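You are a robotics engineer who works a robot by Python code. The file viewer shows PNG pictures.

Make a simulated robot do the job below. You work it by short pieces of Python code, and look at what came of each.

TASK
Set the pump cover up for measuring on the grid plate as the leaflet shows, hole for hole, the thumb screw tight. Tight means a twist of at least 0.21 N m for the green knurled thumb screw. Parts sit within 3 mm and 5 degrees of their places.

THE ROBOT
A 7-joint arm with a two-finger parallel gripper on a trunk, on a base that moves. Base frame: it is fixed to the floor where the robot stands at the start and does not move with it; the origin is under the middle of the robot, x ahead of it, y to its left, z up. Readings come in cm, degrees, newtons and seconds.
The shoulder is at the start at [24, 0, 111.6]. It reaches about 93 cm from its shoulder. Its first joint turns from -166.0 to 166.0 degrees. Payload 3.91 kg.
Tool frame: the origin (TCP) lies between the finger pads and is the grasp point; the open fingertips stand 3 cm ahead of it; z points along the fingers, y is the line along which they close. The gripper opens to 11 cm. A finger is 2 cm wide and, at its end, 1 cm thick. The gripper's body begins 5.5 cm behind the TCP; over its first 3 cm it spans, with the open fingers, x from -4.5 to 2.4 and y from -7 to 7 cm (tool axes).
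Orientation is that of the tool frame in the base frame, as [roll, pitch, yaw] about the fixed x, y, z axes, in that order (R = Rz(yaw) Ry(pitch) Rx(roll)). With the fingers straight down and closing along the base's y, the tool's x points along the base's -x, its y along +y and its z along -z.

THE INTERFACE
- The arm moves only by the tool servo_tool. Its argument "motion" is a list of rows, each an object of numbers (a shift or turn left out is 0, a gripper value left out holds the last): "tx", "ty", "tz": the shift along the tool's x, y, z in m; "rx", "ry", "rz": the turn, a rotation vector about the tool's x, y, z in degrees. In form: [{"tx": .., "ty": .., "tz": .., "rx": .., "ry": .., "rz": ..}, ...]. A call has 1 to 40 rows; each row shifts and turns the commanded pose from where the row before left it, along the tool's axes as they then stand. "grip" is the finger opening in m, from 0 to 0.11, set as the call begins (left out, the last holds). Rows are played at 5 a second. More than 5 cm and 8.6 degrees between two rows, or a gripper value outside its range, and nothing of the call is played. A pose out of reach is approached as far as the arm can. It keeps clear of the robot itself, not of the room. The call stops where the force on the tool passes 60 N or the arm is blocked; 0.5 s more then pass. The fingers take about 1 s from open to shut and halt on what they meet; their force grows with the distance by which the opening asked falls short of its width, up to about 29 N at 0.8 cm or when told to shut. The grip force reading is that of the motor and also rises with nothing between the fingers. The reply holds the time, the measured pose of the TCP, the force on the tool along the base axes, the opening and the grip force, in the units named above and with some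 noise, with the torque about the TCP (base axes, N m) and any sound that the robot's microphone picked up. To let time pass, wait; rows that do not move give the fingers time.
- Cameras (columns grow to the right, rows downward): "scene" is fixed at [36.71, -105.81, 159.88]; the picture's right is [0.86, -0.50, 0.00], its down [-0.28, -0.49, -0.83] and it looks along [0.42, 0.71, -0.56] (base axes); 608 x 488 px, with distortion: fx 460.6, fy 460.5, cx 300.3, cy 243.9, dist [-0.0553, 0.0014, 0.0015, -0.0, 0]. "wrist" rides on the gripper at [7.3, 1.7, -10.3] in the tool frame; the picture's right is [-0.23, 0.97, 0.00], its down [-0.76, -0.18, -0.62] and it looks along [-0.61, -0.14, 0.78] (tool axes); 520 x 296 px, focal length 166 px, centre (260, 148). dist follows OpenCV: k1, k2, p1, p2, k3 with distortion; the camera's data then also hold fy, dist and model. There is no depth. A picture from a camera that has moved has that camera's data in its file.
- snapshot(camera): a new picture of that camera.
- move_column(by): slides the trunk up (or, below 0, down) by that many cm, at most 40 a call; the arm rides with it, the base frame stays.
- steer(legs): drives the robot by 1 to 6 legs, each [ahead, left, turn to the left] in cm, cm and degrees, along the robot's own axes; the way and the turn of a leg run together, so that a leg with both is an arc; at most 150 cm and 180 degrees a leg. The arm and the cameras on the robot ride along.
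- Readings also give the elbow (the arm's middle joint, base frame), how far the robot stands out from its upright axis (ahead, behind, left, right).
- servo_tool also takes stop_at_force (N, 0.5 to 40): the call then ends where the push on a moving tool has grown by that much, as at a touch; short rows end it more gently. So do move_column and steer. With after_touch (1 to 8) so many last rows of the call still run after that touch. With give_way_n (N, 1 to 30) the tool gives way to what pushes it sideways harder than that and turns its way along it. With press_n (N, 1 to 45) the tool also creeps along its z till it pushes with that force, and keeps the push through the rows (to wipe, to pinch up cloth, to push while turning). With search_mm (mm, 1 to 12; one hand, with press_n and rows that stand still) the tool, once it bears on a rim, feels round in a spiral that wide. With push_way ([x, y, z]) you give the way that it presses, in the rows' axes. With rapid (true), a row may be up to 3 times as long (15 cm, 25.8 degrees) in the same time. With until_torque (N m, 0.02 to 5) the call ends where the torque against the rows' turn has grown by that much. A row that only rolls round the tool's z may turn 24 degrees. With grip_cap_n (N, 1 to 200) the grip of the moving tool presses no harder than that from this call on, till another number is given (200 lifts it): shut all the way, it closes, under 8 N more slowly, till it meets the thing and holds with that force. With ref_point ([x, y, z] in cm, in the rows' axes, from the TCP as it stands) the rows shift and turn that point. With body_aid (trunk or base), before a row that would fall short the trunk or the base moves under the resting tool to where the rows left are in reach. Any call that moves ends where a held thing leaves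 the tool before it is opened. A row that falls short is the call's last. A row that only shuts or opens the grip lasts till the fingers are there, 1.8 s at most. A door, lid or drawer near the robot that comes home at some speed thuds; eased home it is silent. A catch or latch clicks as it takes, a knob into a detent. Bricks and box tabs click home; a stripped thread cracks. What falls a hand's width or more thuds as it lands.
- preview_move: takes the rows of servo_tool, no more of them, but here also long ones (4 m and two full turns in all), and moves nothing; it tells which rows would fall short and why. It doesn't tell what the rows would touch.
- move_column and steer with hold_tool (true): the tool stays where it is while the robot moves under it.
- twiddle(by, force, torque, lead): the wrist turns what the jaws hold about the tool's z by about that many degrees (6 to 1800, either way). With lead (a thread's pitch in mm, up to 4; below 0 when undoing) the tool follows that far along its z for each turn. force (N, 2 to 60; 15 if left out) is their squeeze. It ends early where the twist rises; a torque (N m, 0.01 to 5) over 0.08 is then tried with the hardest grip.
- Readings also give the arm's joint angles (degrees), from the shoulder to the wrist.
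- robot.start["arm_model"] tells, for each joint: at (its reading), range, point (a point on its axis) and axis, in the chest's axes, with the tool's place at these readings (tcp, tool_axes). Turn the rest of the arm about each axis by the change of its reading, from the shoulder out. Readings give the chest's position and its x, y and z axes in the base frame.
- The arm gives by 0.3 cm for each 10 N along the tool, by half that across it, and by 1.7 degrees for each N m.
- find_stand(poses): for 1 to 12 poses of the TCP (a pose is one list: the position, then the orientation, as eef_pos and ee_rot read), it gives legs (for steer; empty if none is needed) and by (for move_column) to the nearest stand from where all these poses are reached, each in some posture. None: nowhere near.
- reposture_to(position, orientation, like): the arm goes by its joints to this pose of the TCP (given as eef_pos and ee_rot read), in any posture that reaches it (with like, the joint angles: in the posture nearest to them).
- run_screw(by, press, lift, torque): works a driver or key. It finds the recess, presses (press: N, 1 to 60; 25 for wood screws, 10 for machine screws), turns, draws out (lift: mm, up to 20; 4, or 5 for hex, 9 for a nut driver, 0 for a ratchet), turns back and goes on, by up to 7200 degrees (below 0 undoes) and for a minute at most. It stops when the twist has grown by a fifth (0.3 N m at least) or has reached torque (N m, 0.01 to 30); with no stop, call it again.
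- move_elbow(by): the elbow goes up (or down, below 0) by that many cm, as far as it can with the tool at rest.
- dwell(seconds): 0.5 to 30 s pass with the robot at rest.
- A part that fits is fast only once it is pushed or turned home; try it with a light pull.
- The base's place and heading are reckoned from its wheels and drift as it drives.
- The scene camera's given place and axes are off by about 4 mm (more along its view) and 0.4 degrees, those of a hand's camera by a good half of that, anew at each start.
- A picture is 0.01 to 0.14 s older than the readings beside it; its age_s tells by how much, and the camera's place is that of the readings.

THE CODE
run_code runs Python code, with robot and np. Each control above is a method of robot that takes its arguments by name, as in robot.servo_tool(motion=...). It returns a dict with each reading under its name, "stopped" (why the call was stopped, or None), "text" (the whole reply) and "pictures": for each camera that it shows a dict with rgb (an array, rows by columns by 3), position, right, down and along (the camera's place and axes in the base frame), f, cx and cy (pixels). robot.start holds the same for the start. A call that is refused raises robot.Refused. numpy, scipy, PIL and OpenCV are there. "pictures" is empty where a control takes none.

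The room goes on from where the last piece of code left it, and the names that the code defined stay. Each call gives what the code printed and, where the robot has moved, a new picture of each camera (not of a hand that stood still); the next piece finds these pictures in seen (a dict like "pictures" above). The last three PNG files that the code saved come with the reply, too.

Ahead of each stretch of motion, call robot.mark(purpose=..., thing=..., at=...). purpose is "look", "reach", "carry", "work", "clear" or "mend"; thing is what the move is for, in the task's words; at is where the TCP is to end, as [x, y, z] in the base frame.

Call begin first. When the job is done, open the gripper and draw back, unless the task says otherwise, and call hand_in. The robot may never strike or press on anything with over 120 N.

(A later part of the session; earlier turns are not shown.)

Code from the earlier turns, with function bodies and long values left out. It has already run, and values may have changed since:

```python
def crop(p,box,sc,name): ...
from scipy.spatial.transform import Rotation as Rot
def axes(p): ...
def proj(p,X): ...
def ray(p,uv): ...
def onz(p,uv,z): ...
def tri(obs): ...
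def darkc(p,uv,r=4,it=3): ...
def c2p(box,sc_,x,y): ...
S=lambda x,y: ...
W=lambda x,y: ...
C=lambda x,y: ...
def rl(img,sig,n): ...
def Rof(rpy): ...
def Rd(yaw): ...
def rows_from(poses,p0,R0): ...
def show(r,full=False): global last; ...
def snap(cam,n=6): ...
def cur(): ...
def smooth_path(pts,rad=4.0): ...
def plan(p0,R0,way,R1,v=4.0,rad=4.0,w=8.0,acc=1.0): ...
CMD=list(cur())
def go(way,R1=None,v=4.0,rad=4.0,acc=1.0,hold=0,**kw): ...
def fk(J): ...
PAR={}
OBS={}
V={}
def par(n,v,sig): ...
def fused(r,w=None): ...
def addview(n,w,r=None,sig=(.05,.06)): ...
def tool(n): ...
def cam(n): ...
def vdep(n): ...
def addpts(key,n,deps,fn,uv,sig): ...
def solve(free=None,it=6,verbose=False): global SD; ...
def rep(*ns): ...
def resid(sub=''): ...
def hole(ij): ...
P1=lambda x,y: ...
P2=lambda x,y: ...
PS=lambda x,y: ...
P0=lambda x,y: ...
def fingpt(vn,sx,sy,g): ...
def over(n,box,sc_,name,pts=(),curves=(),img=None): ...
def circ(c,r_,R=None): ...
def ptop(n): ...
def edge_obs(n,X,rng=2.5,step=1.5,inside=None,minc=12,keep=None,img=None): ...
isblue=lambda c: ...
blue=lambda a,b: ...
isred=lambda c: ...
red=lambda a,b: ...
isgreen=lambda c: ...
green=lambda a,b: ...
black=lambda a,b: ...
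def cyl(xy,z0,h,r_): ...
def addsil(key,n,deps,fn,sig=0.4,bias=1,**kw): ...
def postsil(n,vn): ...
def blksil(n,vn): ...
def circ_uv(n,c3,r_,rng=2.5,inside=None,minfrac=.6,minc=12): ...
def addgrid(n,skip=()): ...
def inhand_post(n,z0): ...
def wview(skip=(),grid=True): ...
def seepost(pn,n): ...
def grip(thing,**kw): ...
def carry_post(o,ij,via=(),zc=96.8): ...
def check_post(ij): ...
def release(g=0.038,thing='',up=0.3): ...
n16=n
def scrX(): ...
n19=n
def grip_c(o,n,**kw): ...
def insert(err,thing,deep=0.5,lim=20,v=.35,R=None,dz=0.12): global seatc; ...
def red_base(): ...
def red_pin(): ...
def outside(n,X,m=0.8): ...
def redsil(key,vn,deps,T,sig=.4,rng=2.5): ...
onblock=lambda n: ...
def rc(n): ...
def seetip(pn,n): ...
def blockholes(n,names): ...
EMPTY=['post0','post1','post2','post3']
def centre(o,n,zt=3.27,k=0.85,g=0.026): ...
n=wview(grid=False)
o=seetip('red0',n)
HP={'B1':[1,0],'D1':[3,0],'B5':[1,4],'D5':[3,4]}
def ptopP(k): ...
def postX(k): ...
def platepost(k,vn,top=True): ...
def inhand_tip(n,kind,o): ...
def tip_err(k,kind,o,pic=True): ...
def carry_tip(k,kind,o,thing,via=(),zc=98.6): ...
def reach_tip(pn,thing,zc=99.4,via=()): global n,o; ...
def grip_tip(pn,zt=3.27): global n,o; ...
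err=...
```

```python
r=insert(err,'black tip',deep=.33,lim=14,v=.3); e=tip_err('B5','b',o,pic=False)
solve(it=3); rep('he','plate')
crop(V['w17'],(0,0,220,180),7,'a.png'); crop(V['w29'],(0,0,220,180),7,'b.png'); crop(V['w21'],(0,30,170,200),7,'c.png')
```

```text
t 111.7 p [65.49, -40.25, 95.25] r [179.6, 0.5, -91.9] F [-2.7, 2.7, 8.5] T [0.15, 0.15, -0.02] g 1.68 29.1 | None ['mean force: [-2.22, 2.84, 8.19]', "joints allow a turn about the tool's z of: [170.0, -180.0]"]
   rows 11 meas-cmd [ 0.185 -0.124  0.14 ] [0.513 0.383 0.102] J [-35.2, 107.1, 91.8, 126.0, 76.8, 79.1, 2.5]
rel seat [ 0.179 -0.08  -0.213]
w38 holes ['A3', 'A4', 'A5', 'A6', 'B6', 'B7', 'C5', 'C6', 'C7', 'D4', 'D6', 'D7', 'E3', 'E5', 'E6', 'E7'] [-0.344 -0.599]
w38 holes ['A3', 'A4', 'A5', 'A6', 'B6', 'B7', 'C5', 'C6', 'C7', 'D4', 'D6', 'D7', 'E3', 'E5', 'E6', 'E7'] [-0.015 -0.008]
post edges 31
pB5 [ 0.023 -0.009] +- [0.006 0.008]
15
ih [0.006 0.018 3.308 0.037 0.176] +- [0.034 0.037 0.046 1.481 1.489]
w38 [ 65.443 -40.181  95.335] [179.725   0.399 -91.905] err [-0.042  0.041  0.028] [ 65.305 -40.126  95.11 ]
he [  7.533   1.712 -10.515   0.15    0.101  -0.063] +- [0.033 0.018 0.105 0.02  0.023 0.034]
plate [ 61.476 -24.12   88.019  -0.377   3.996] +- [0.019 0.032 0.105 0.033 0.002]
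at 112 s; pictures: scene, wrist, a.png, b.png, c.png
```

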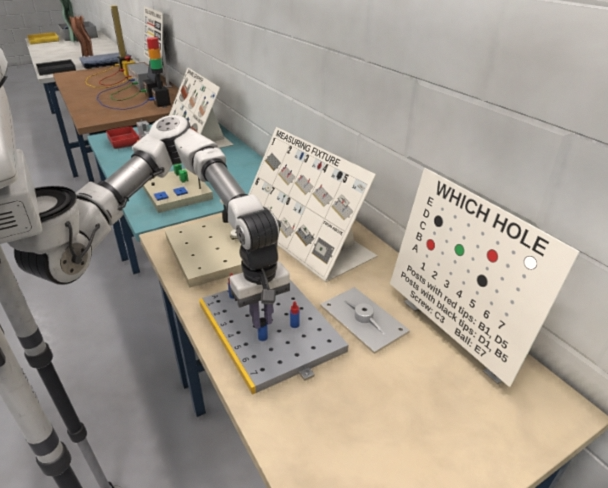

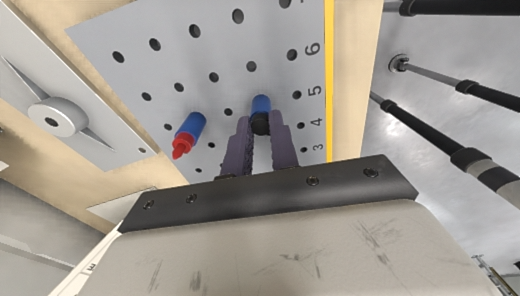

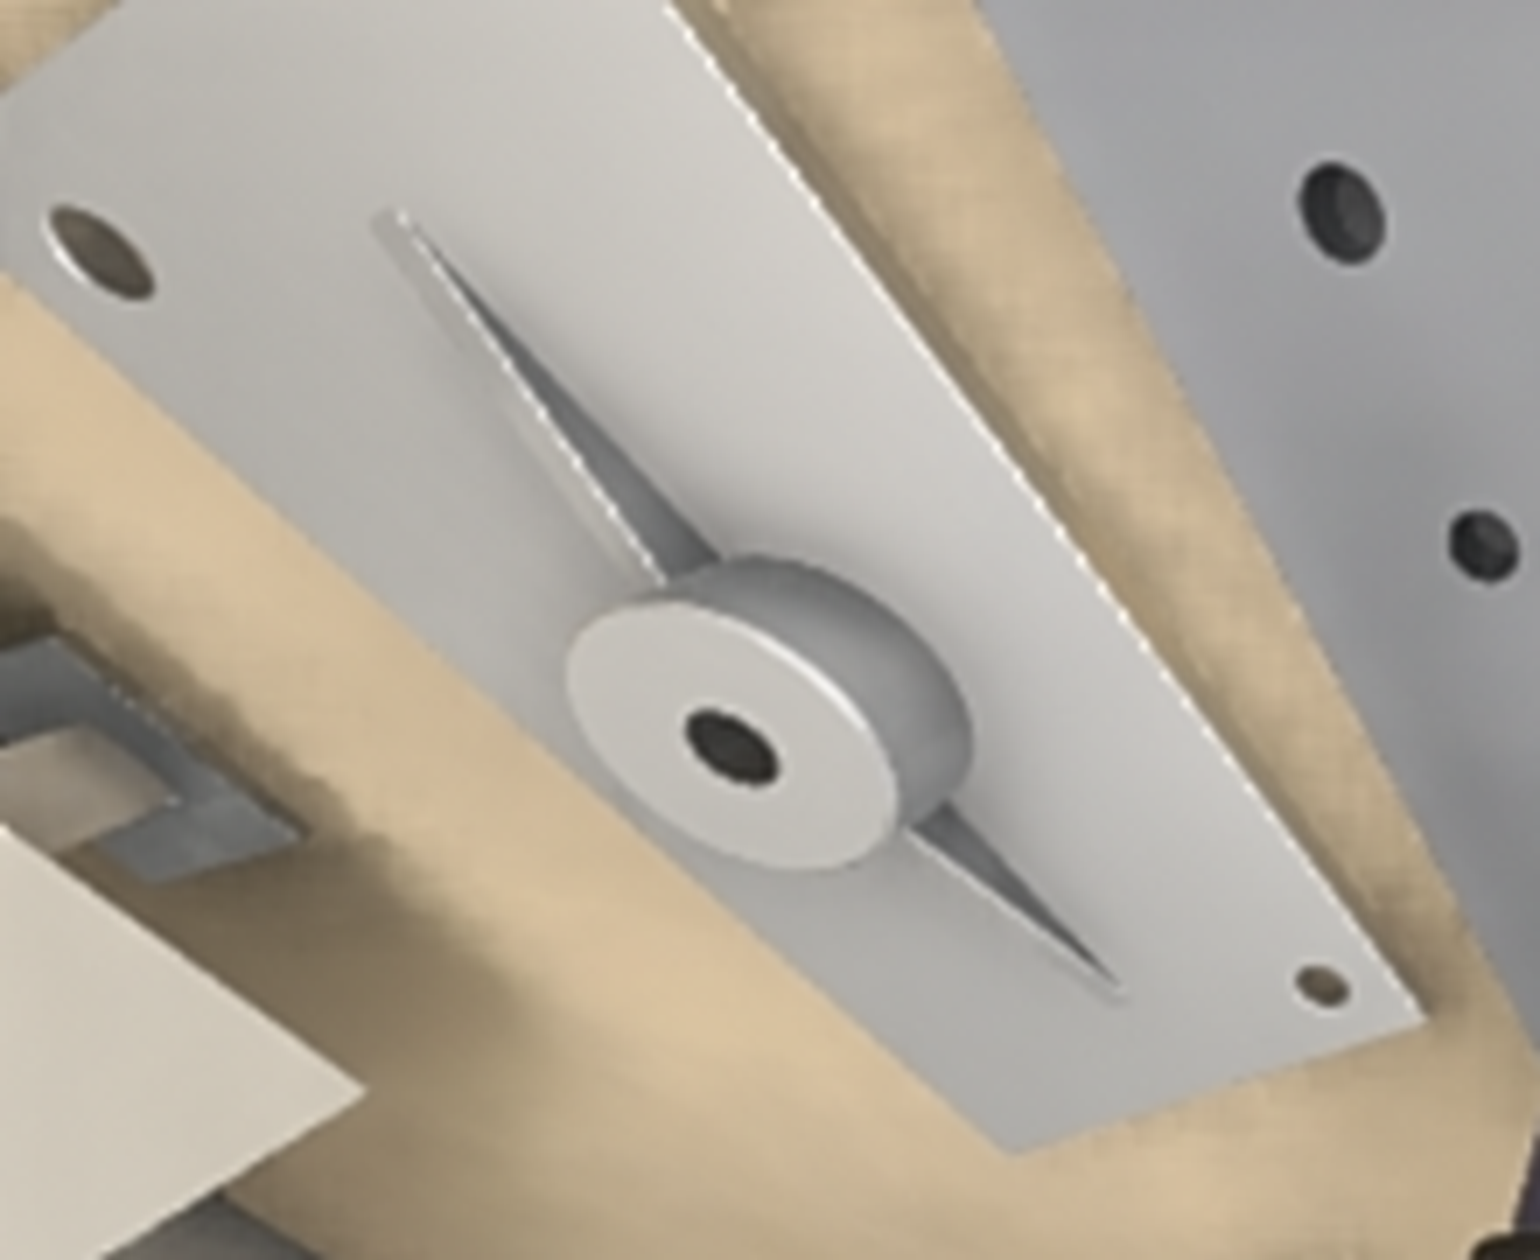

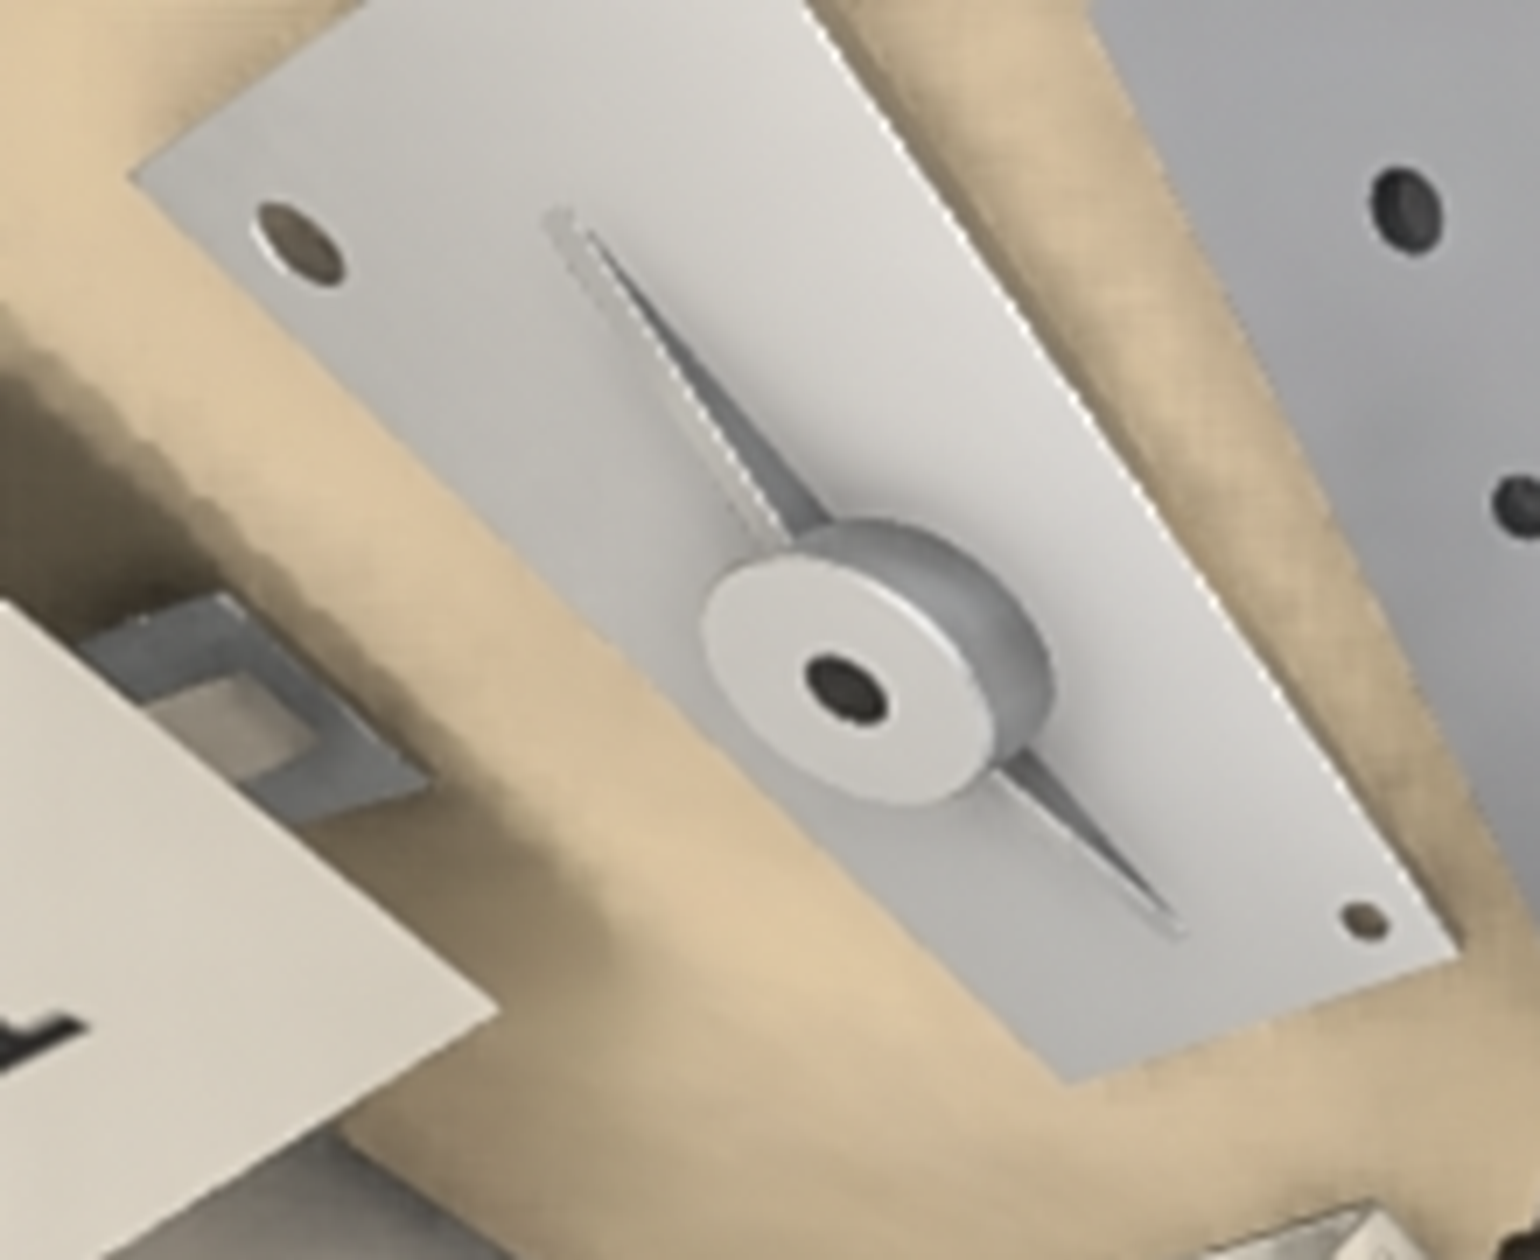

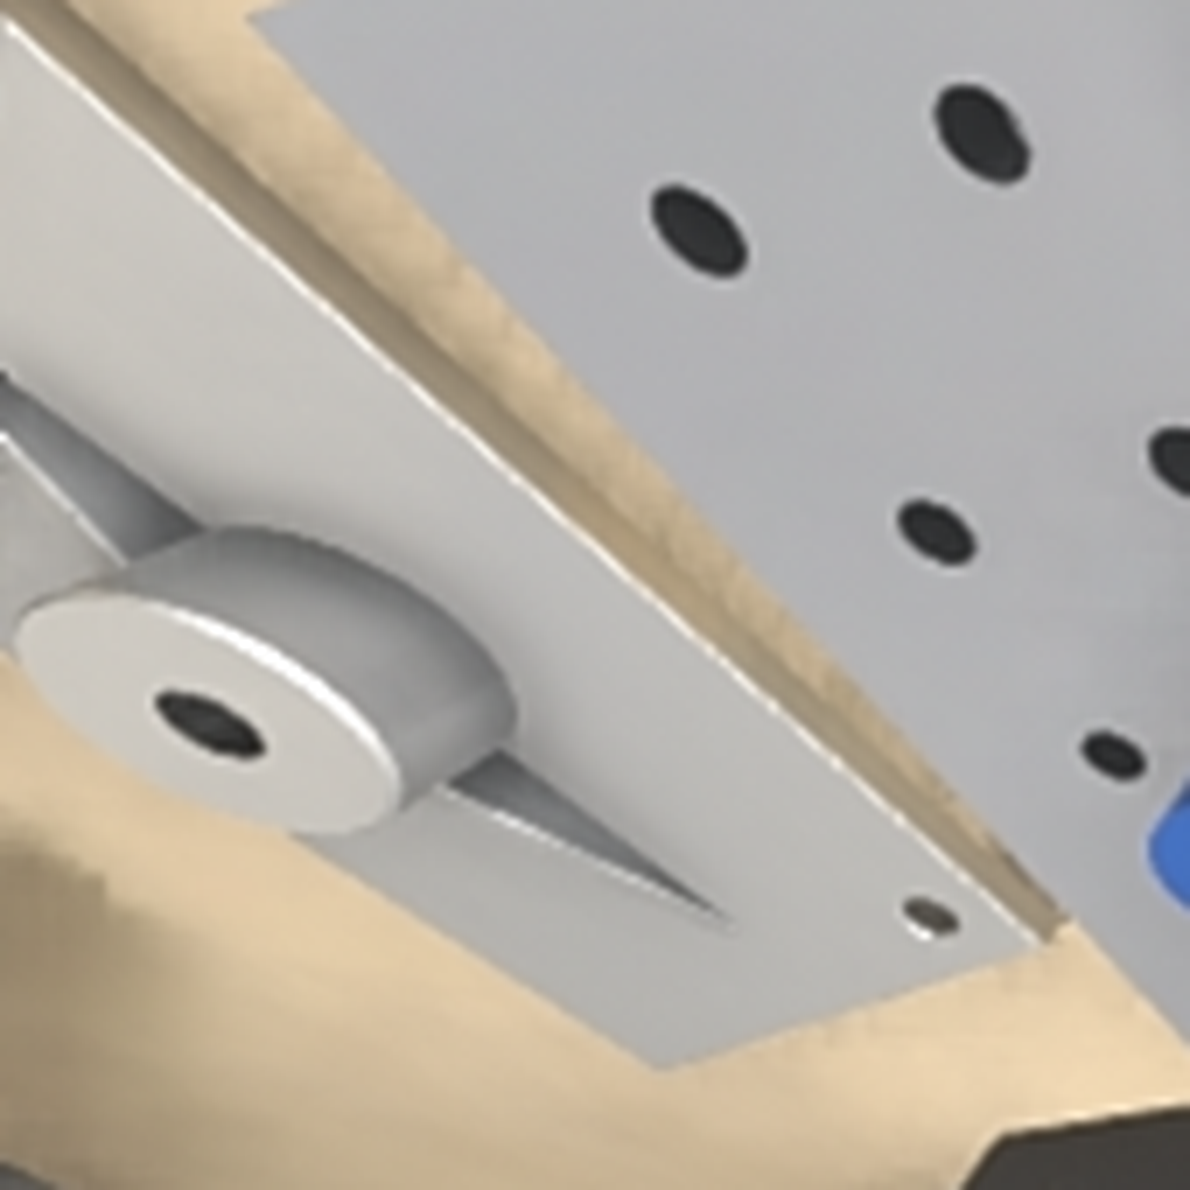

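```python
par('cov',[89.2,-44.4,86.6,5.4],2); par('covd',[5.5,9.5,2.2,2.2],1); par('covh',[-4,8,4,-8,0,0],.3)
def covT(X): a=PAR['cov']; return a[:3]+Rot.from_euler('z',a[3],degrees=True).apply(X)
def covL(k):
    d=PAR['covd']; h=PAR['covh']
    return np.array({'h1':[h[0],h[1],0],'h2':[h[2],h[3],0],'hub':[h[4],h[5],d[3]],'a':[-d[0],d[1],0],'b':[d[0],d[1],0],'c':[d[0],-d[1],0],'d':[-d[0],-d[1],0]}[k])
man=[('w17',(0,0),7,{'h1':(1322,986),'h2':(100,254),'hub':(732,747),'a':(1428,1020),'b':(1012,1155)}),
('w29',(0,0),7,{'h1':(1364,921),'h2':(299,245),'hub':(846,689),'a':(1462,953),'b':(1071,1085),'c':(129,177)}),
('w21',(0,30),7,{'h1':(930,918),'hub':(210,724),'a':(1046,943),'b':(663,1071)}),
('S0',(310,275),9,{'h1':(170,266),'h2':(815,488),'hub':(490,310),'a':(92,265),'b':(397,103),'c':(897,500),'d':(580,690)}),
('w1',(0,50),7,{'h1':(1012,846),'h2':(871,1024),'hub':(908,981),'d':(685,910)})]
for vn,B,k_,d in man:
    for k,uv in d.items(): addpts('cov'+k,vn,['cov','covd','covh'],lambda k=k:covT(covL(k)),c2p(B,k_,*uv),.25 if k[0]=='h' else .5)
solve(['cov','covd','covh']); 
for _ in range(2):
  for vn in('w17','w18','w29','w30','w21'):
    addsil('covhub',vn,['cov','covd','covh'],lambda:covT(circ(covL('hub'),PAR['covd'][2])),bias=0,minc=6,rng=3)
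  solve(['cov','covd','covh'])
rep('cov','covd','covh'); resid('cov')
def covcurves(T=covT): return [T(np.array([covL(k) for k in 'abcd'])),T(circ(covL('hub'),PAR['covd'][2])),T(circ(covL('hub')*[1,1,0],PAR['covd'][2])),T(circ(covL('h1'),.55)),T(circ(covL('h2'),.55)),T(circ(covL('hub'),.6))]
over('w29',(0,0,220,180),6,'a.png',[],covcurves())
# sign's near corners
print('sign BL',tri([(cam('w29'),c2p((0,0),7,500,1010)),(cam('w17'),c2p((0,0),7,368,1090)),(cam('S0'),c2p((380,155),4,40,515))]))
```

```text
cov [ 89.256 -44.653  86.632   5.851] +- [0.04  0.025 0.028 0.162]
covd [5.444 9.421 2.181 2.111] +- [0.03  0.024 0.003 0.031]
covh [-3.907  7.981  4.022 -8.001  0.049  0.019] +- [0.042 0.036 0.049 0.027 0.044 0.024]
{'covh1@w17': 0.3, 'covh2@w17': 0.2, 'covhub@w17': 1.1, 'cova@w17': 0.4, 'covb@w17': 0.1, 'covh1@w29': 0.4, 'covh2@w29': 0.4, 'covhub@w29': 1.1, 'cova@w29': 0.1, 'covb@w29': 0.2, 'covc@w29': 0.0, 'covh1@w21': 0.3, 'covhub@w21': 1.4, 'cova@w21': 0.6, 'covb@w21': 0.3, 'covh1@S0': 1.0, 'covh2@S0': 0.4, 'covhub@S0': 1.1, 'cova@S0': 0.5, 'covb@S0': 1.2, 'covc@S0': 0.7, 'covd@S0': 0.4, 'covh1@w1': 0.8, 'covh2@w1': 1.0, 'covhub@w1': 0.8, 'covd@w1': 1.2, 'covhub@w18': 1.9, 'covhub@w30': 1.1}
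sign BL (array([ 99.369, -41.357,  90.109]), [array([ 0.03, -0.17]), array([-0.01,  0.19]), array([ 0.02, -0.03])])
at 112 s; pictures: a.png
```

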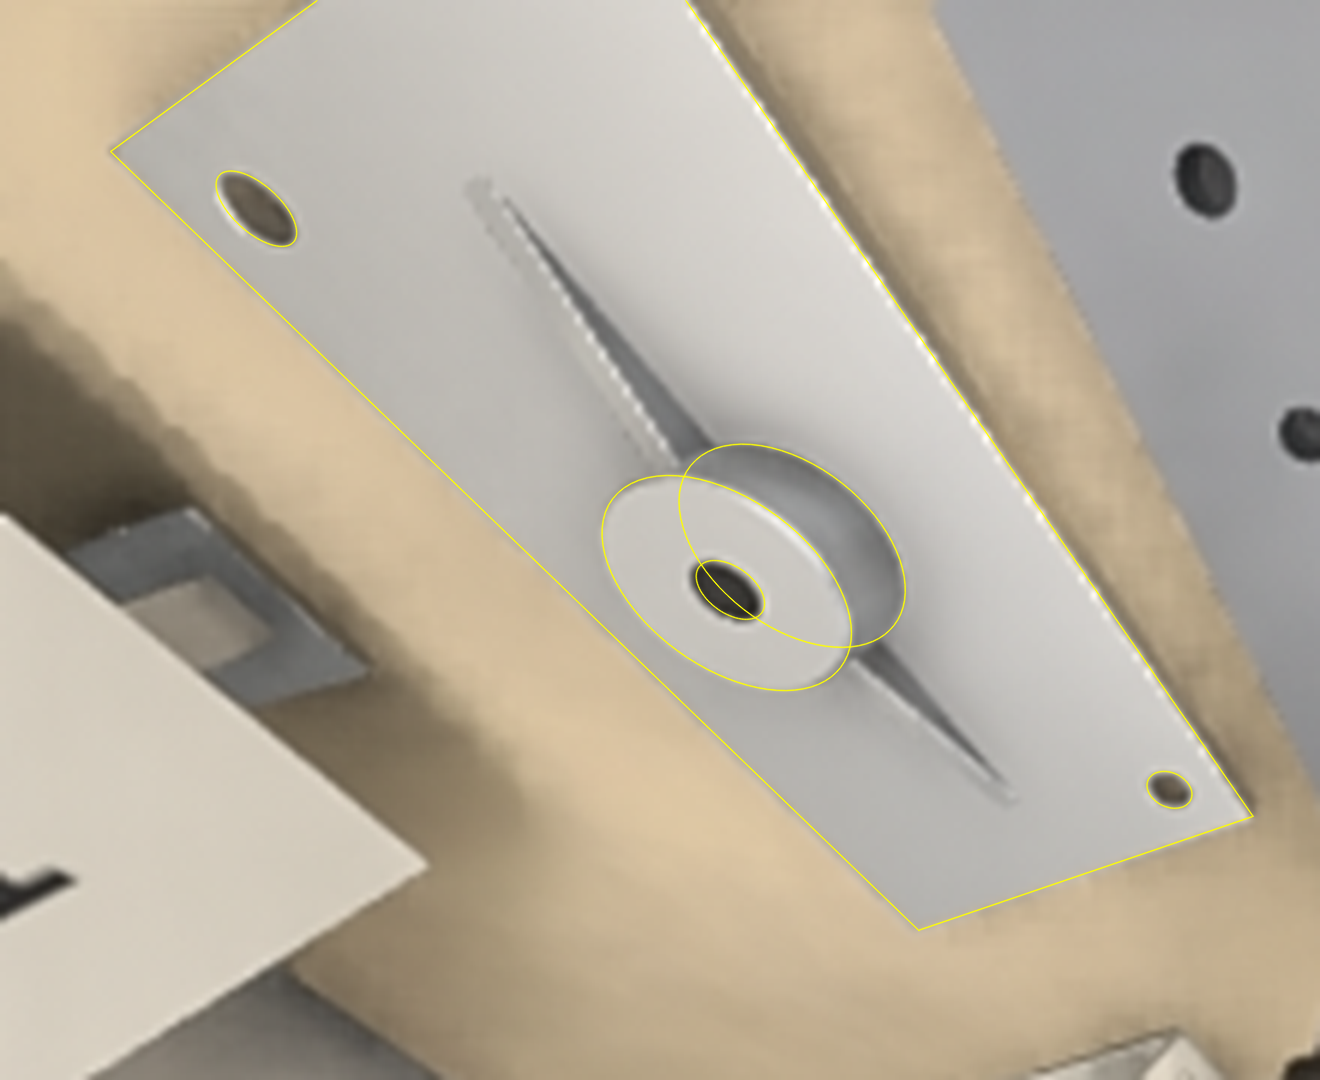

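```python
robot.mark(purpose='clear',thing='black tip',at=[65.4,-40.1,95.4])
go([CMD[0]+[-0.06,0.07,0.25]],grip=0.036)
CMD[0]=CMD[0]+[0.12,-0.05,-0.05]; CMD[1]=Rof([179.88,0.25,-91.92])
tgt=np.r_[covT(covL('hub'))[:2],90.1]; RCv=Rd(-90+PAR['cov'][3])
robot.mark(purpose='reach',thing='pump cover',at=list(tgt))
r=go([np.r_[CMD[0][:2],99.6],[77,-42.3,99.6],np.r_[tgt[:2],96.5],tgt],RCv,rad=[1.5,3,3],acc=.7,hold=1,grip=0.064)
n=wview([tuple(v) for v in HP.values()]); nC=n
p,R=tool(n); print(p,R.as_euler('xyz',degrees=True),R.inv().apply(covT(covL('hub'))-p))
over(n,(100,0,420,200),4,'a.png',[],covcurves())
```

```text
t 112.5 p [65.28, -40.23, 95.41] r [-179.9, 0.1, -91.9] F [0.4, -1.1, -0.6] T [-0.01, 0.03, -0.02] g 3.59 0.1 | None ["joints allow a turn about the tool's z of: [170.0, -180.0]"]
   rows 1 meas-cmd [ 0.035 -0.174  0.05 ] [ 0.097 -0.103  0.1  ] J [-35.5, 107.1, 91.7, 126.5, 77.2, 78.7, 2.2]
t 115.8 p [89.28, -44.66, 90.24] r [179.9, -0.1, -84.3] F [0.2, -0.3, -0.2] T [-0.02, 0.02, 0.0] g 6.37 0.0 | None ["joints allow a turn about the tool's z of: [140.0, -200.0]"]
   rows 16 meas-cmd [-0.023 -0.031  0.14 ] [-0.11   0.089 -0.151] J [-14.3, 96.8, 100.8, 72.7, 80.2, 81.7, 27.1]
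w39 holes ['B2', 'C3', 'C5', 'C6', 'D4', 'D6', 'D7', 'E5', 'E6', 'E7'] [0.695 0.237]
w39 holes ['A2', 'B2', 'C3', 'C5', 'C6', 'D4', 'D6', 'D7', 'E5', 'E6', 'E7'] [ 0.091 -0.051]
[ 89.352 -44.641  90.139] [-179.966   -0.107  -84.363] [-0.019  0.049  1.396]
at 116 s; pictures: scene, wrist, a.png
```

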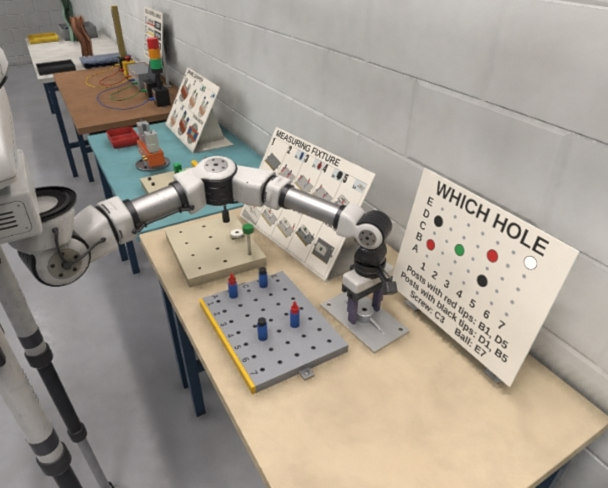

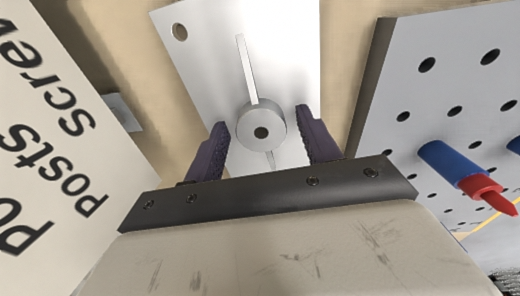

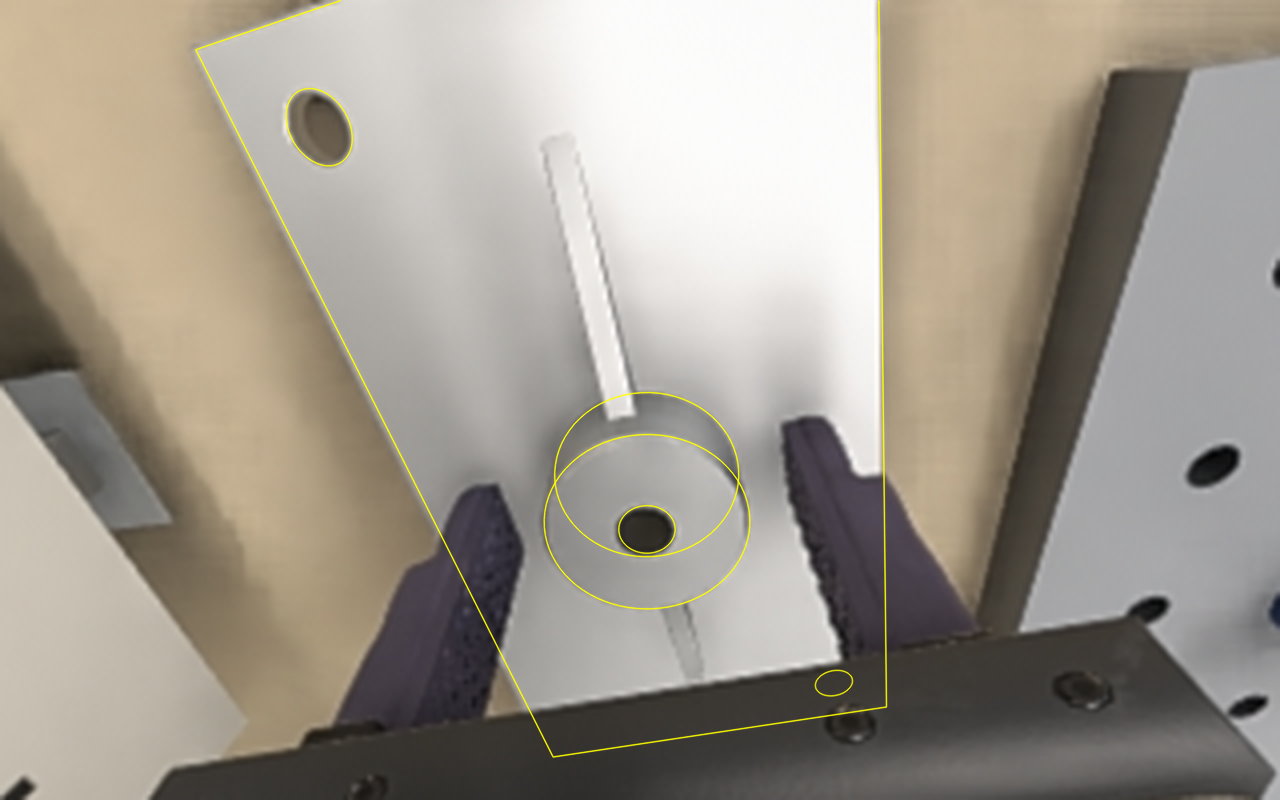

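```python
def covobs(key,vn,deps,T,rng=2.5):
    out=[]
    for k,r_ in(('h2',.55),('hub',.6),('h1',.55)):
        if k=='h1' and vn[0]=='w': continue
        u=circ_uv(vn,T(covL(k)),r_,rng=rng,inside=lambda a,b:a.mean()<.9*b.mean() and b.mean()>100,minfrac=.6)
        if u is not None: addpts(key+k,vn,deps,lambda k=k:T(covL(k)),u,.2); out.append(k)
    X=lambda:T(np.array([covL(k) for k in 'abcd']))
    out.append(addsil(key+'e',vn,deps,X,bias=0,step=5,sig=.6,rng=rng,inside=lambda a,b:np.ptp(a)<22 and a.mean()>120 and b.mean()>70,keep=lambda q,nn:vn[0]=='S' or q[1]<112))
    out.append(addsil(key+'t',vn,deps,lambda:T(circ(covL('hub'),PAR['covd'][2])),bias=0,step=3,sig=.7,minc=7,rng=1.5,inside=lambda a,b:a.mean()>110 and b.mean()>80) if vn[0]=='w' else 0)
    return out
print(covobs('cov',nC,['cov','covd','covh'],covT)); solve(['cov','covd','covh','d'+nC]); rep('cov','covd','covh')
go([CMD[0]+[-0.03,0,-0.15]],grip=0.0)
n=wview([tuple(v) for v in HP.values()])
def cov_in_tool(n):
    p,R=tool(n); a=PAR['cov']; return R.inv().apply(a[:3]-p),R.inv()*Rot.from_euler('z',a[3],degrees=True)
c0,Q0=cov_in_tool(n); print(c0,Q0.as_euler('xyz',degrees=True))
def inhand_cov(n,sn=None,sig=[.15,.15,.06,1.5,1.5,1.5]):
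    par('ic',[*c0,0,0,0],sig)
    def T(X):
        p,R=tool(n); a=PAR['ic']; return p+R.apply(a[:3]+(Rot.from_rotvec(a[3:],degrees=True)*Q0).apply(X))
    for rng in (5,2.5,2):
        k=covobs('ic',n,['ic'],T,rng)
        if sn: k+=covobs('ic',sn,['ic'],T,2)
        solve(['ic'])
    resid('ic')
    for key in [x for x in OBS if x.startswith('ic')]: OBS.pop(key)
    print(k); rep('ic'); return T
T=inhand_cov(n)
def cov_target():
    a=PAR['ic']; Q=Rot.from_rotvec(a[3:],degrees=True)*Q0
    A,Bp=ptopP('B1'),ptopP('D5'); h1,h2=covL('h1'),covL('h2')
    ang=np.arctan2(*(Bp-A)[[1,0]])-np.arctan2(*(h2-h1)[[1,0]]); Rc=Rot.from_euler('z',ang)
    c=(A+Bp)/2+[0,0,1.17+0.6]-Rc.apply((h1+h2)/2); Rt=Rc*Q.inv(); return c-Rt.apply(a[:3]),Rt
st,Rt=cov_target(); print(st,Rt.as_euler('xyz',degrees=True))
if last['grip_width']>4 and np.abs(PAR['ic'][3:]).max()<3:
    robot.mark(purpose='carry',thing='pump cover',at=list(st))
    r=go([np.r_[CMD[0][:2],101],np.r_[st[:2],101],st+[0,0,2.5]],Rt,v=3,rad=[5,2],acc=.5,hold=2)
    n=wview([tuple(v) for v in HP.values()]); addview('S8',snap('scene')); T=inhand_cov(n,'S8')
    for k,kk in(('h1','B1'),('h2','D5')): print(kk,ptopP(kk)+[0,0,1.77]-T(covL(k)))
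    over(n,(100,0,420,200),4,'a.png',[ptopP('D5')+[0,0,2.82]],covcurves(T)); over('S8',(200,220,340,350),8,'b.png',[],covcurves(T))
```

```text
['h2', 'hub', 49, 50]
cov [ 89.296 -44.645  86.63    5.936] +- [0.014 0.016 0.021 0.098]
covd [5.43  9.428 2.182 2.101] +- [0.02  0.019 0.003 0.021]
covh [-3.935  7.983  3.967 -8.005  0.024  0.017] +- [0.029 0.028 0.022 0.02  0.015 0.017]
t 116.8 p [89.27, -44.52, 90.0] r [180.0, -0.1, -84.1] F [0.5, -0.6, 2.3] T [0.05, 0.3, -0.04] g 4.34 29.0 | None ["joints allow a turn about the tool's z of: [140.0, -200.0]"]
   rows 1 meas-cmd [-0.003  0.109  0.05 ] [-0.099 -0.01   0.049] J [-14.5, 96.7, 100.9, 73.2, 80.3, 81.5, 26.6]
w40 holes ['B2', 'C3', 'C5', 'C6', 'D4', 'D6', 'D7', 'E5', 'E6', 'E7'] [-0.252 -0.084]
w40 holes ['B2', 'C3', 'C5', 'C6', 'D4', 'D6', 'D7', 'E5', 'E6', 'E7'] [-0.023  0.016]
[ 0.076 -0.019  3.368] [-179.879   -0.052  -90.062]
{'ich2@w40': 2.3, 'ichub@w40': 1.0, 'ice@w40': 0.4, 'ict@w40': 0.6}
['h2', 'hub', 49, 34]
ic [ 0.065  0.016  3.354 -0.161 -0.174  0.361] +- [0.014 0.013 0.033 0.288 0.227 0.105]
[ 69.397 -32.075  97.177] [-179.789   -0.296  -89.829]
t 120.9 p [69.37, -32.25, 99.63] r [-179.5, -0.3, -89.7] F [0.5, 0.3, -5.3] T [0.02, 0.01, 0.02] g 4.34 28.6 | None ['mean force: [0.27, 0.21, -4.97]', "joints allow a turn about the tool's z of: [160.0, -190.0]"]
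   rows 20 meas-cmd [-0.027 -0.175 -0.047] [-0.003 -0.289  0.131] J [-49.6, 108.4, 85.4, 124.3, 72.6, 82.8, 15.0]
w41 holes ['A1', 'A2', 'A3', 'A4', 'E5'] [ 0.36 -0.59]
w41 holes ['A1', 'A2', 'A3', 'A4', 'E5'] [ 0.082 -0.101]
{'ich2@w41': 1.7, 'ichub@w41': 1.7, 'ice@w41': 0.3, 'ict@w41': 0.6, 'ich2@S8': 1.3, 'ichub@S8': 0.3, 'ich1@S8': 1.4, 'ice@S8': 2.1}
['h2', 'hub', 45, 34, 'h2', 'hub', 'h1', 18, 0]
ic [0.052 0.008 3.414 0.142 0.107 0.478] +- [0.011 0.011 0.024 0.221 0.164 0.083]
B1 [-0.015  0.058 -2.343]
D5 [-0.001  0.031 -2.549]
at 121 s; pictures: scene, wrist, a.png, b.png
```

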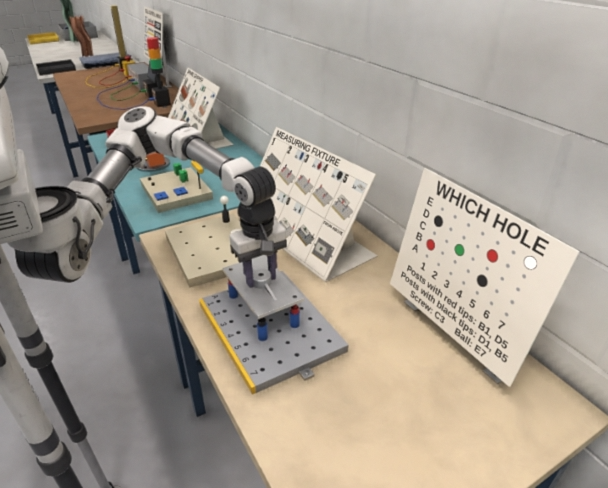

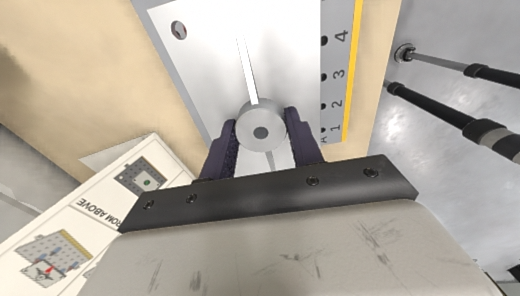

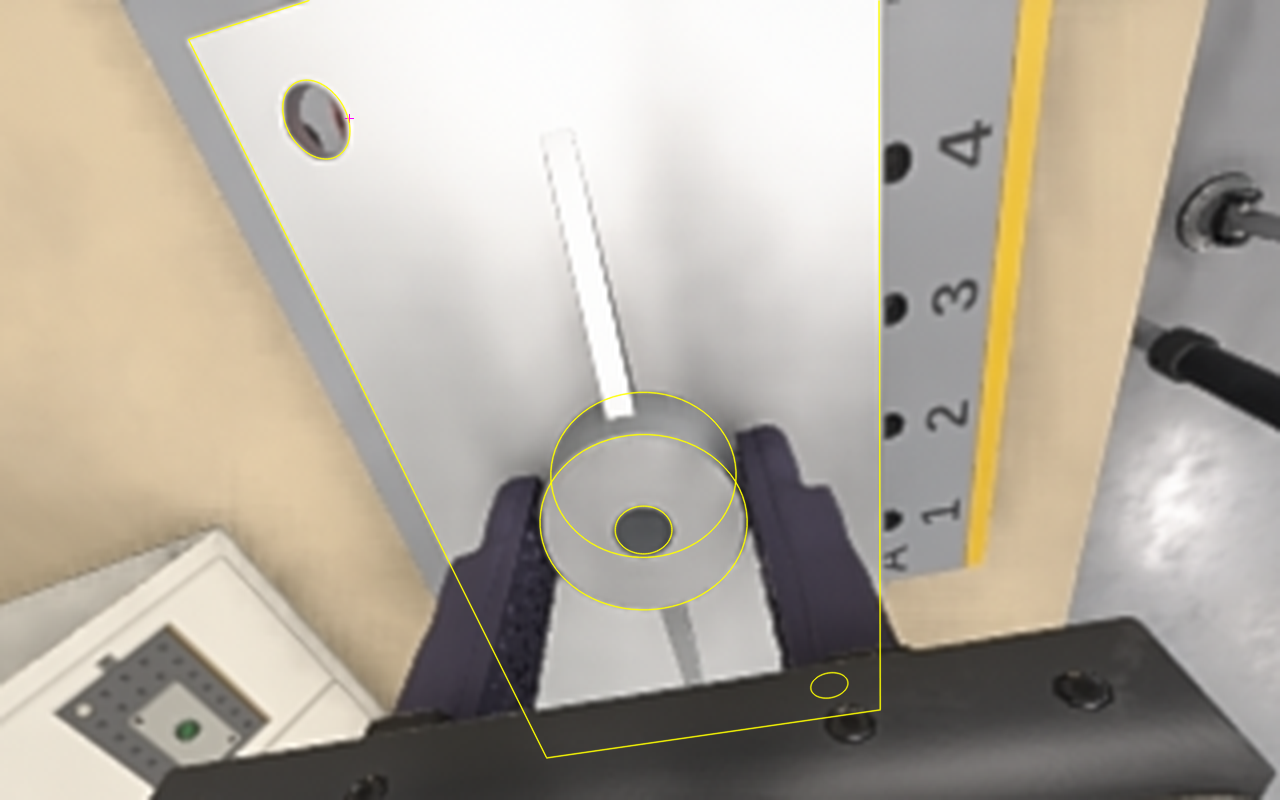

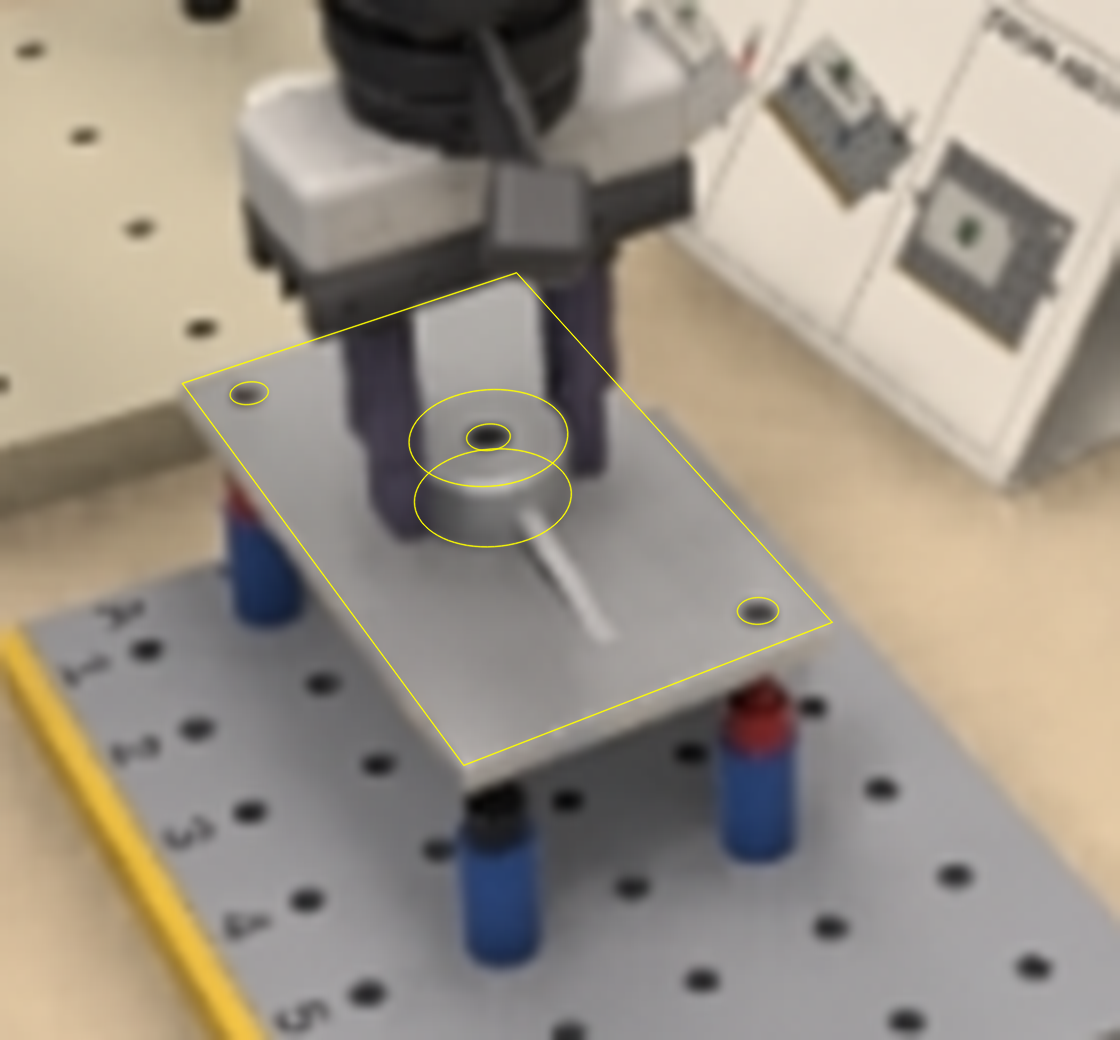

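```python
st,Rt=cov_target(); p,R=tool(n); print(st-p,(Rt*R.inv()).as_rotvec(degrees=True))
CMD[0]=p.copy(); CMD[1]=R
r=go([st+[0,0,2.2],st+[0,0,-0.4]],Rt,v=.3,rad=.1,stop_at_force=12,hold=2); print(fused(r)[0]-st)
n=wview([tuple(v) for v in HP.values()]); addview('S9',snap('scene')); T=inhand_cov(n)
for k,kk in(('h1','B1'),('h2','D5')): print(kk,ptopP(kk)+[0,0,1.77]-T(covL(k)))
over(n,(100,0,420,200),4,'a.png',[ptopP('D5')+[0,0,2.82]],[]); over('S9',(200,220,340,350),8,'b.png',[],[])
```

```text
[ 0.03   0.019 -2.445] [0.427 0.634 0.003]
t 123.9 p [69.35, -32.1, 97.45] r [179.9, -0.1, -89.7] F [0.0, 0.6, -2.7] T [-0.02, -0.05, -0.01] g 4.34 29.6 | stopped in row 12: the force on the tool changed by as much as was asked; the commanded pose now lies on the row's line, as far along as the tool got ["joints allow a turn about the tool's z of: [160.0, -190.0]", "stopped in row 12: the force on the tool changed by as much as was asked; the commanded pose now lies on the row's line, as far along as the tool got"]
   rows 13 meas-cmd [0. 0. 0.] [-0.087  0.009  0.012] J [-48.9, 107.1, 88.4, 124.7, 75.0, 81.5, 14.6]
[-0.047  0.053  0.234]
w42 holes ['A1', 'A2', 'A3', 'A4'] [ 0.338 -0.393]
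w42 holes ['A1', 'A2', 'A3', 'A4'] [ 0.005 -0.001]
{'ich2@w42': 0.6, 'ichub@w42': 1.6, 'ice@w42': 0.5, 'ict@w42': 0.6}
['h2', 'hub', 49, 36]
ic [ 0.087  0.034  3.344 -0.542 -0.1   -0.027] +- [0.012 0.013 0.032 0.27  0.214 0.104]
B1 [ 0.105 -0.004 -0.319]
D5 [-0.01  -0.093 -0.212]
at 124 s; pictures: scene, wrist, a.png, b.png
```

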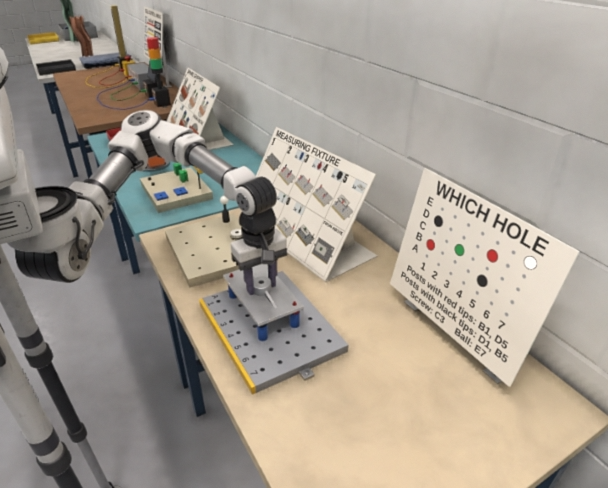

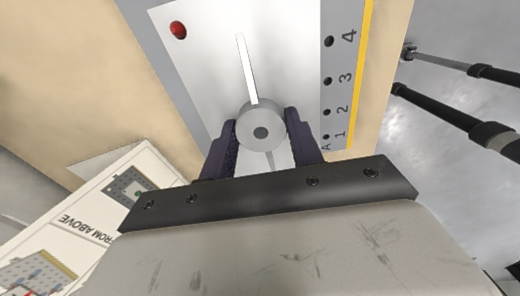

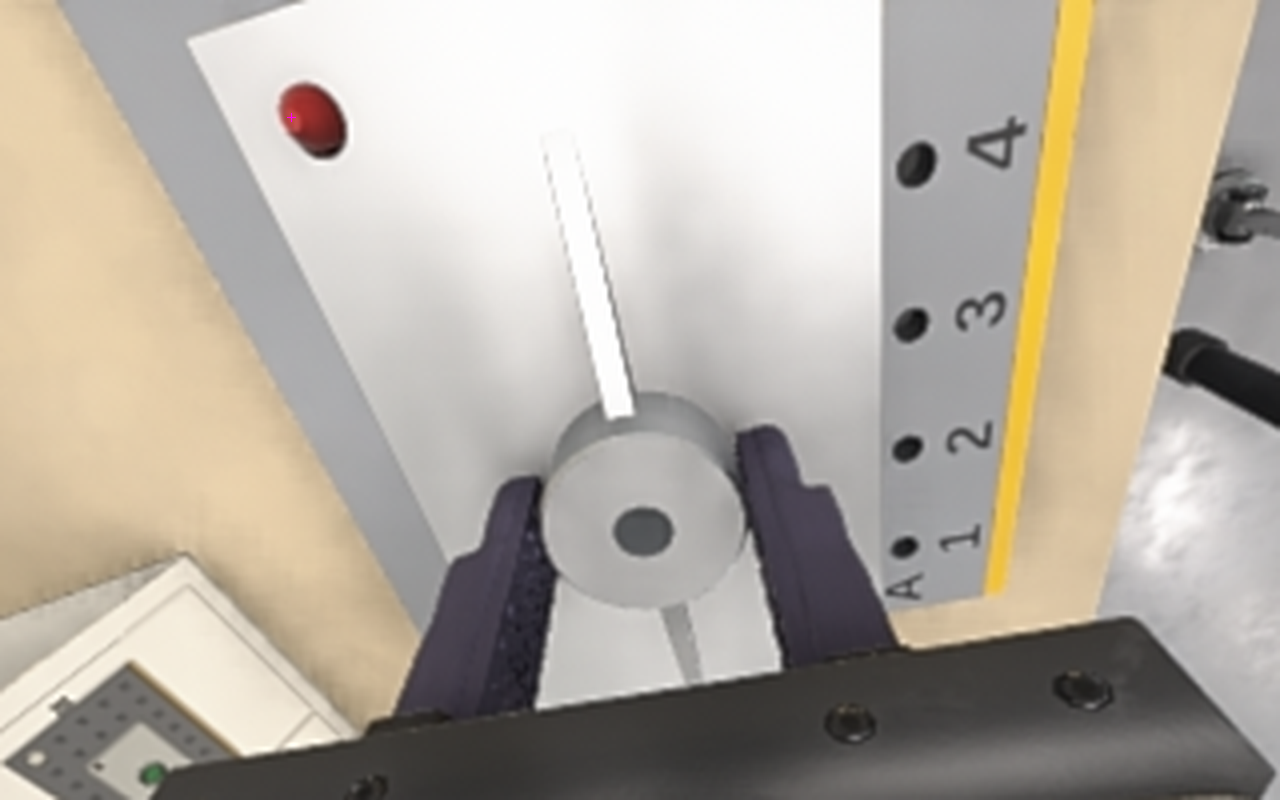

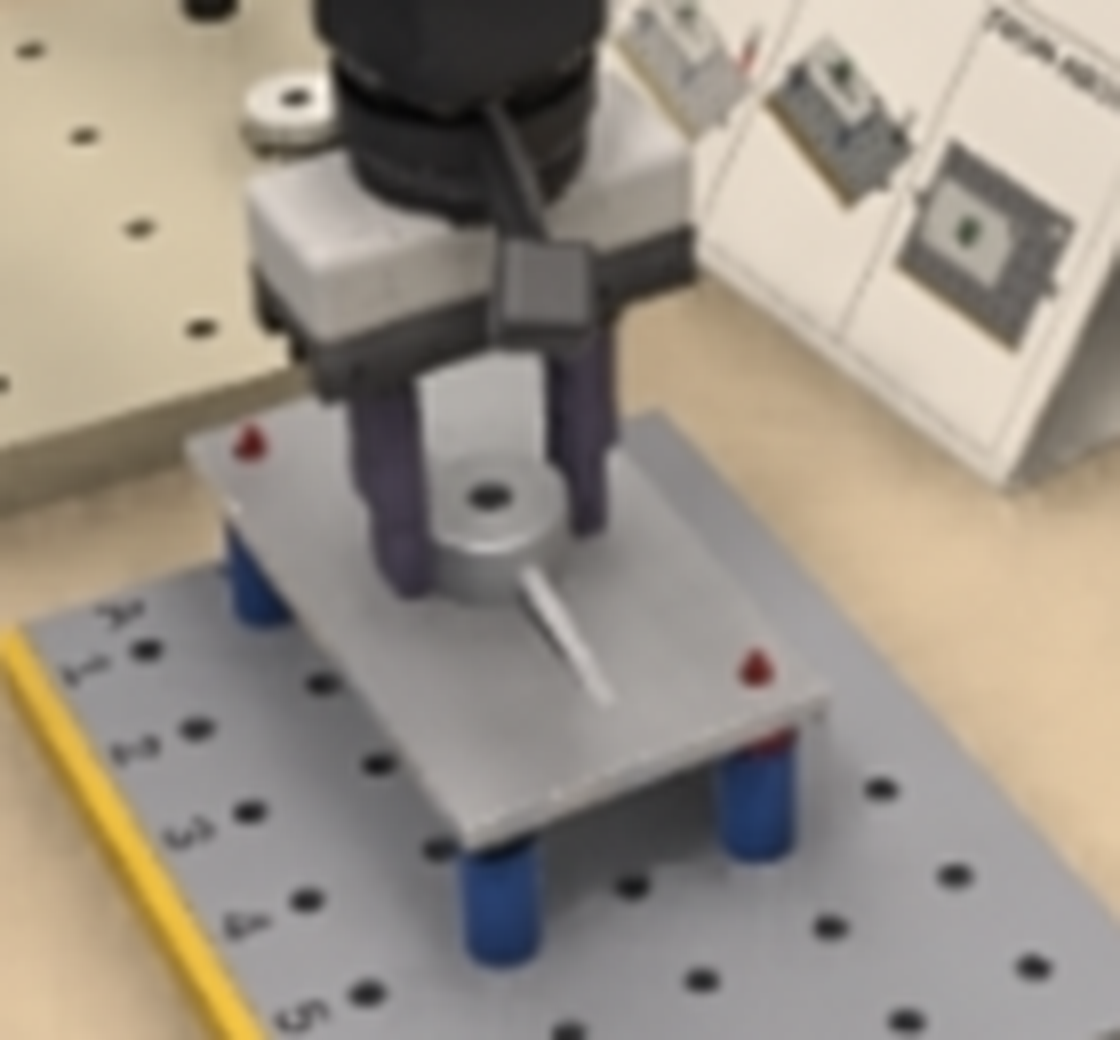

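```python
HUB=T(covL('hub')); print('hub top',HUB,'C3',hole([2,2]))
par('wash',[76.48,-1.33,90.2],1); par('washd',[1.8,0.8],.5)
washX=lambda:cyl(PAR['wash'][:2],PAR['wash'][2],-PAR['washd'][1],PAR['washd'][0])
for _ in range(3):
    for vn in('w1',n16,n19,'w26','w27','w31','S0'):
        u=circ_uv(vn,PAR['wash'],.52,inside=lambda a,b:a.mean()<.9*b.mean(),minfrac=.6)
        if u is not None: addpts('washh',vn,['wash'],lambda:PAR['wash'],u,.2)
        addsil('washt',vn,['wash','washd'],lambda:washX()[:72],bias=-1,inside=lambda a,b:a.mean()>225 and b.mean()>100,sig=.5)
        if vn in(n16,n19,'w26','w27'): addsil('washs',vn,['wash','washd'],washX,bias=0,inside=lambda a,b:np.ptp(a)<25 and a.mean()>130 and b.mean()>60,sig=.6,rng=2)
    solve(['wash','washd'])
rep('wash','washd'); resid('wash')
over(n16,(140,70,220,135),12,'a.png',[],[washX()[:72],washX()[72:]]); over('w27',(55,90,145,155),12,'b.png',[],[washX()[:72],washX()[72:]]); crop(V[n19],(60,0,300,200),5,'c.png')
```

```text
hub top [ 69.389 -32.096  96.19 ] C3 [[ 69.415 -32.164  88.019]]
wash [76.574 -1.269 90.108] +- [0.006 0.003 0.007]
washd [1.788 0.848] +- [0.002 0.015]
{'washh@w1': 0.7, 'washt@w1': 0.5, 'washh@w16': 0.4, 'washt@w16': 0.3, 'washs@w16': 0.8, 'washh@w19': 1.2, 'washt@w19': 0.3, 'washs@w19': 0.7, 'washh@w26': 0.3, 'washt@w26': 0.3, 'washs@w26': 0.7, 'washh@w27': 0.6, 'washt@w27': 0.4, 'washs@w27': 0.5, 'washh@w31': 0.3, 'washt@w31': 0.3, 'washh@S0': 1.0, 'washt@S0': 0.5}
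at 124 s; pictures: a.png, b.png, c.png
```

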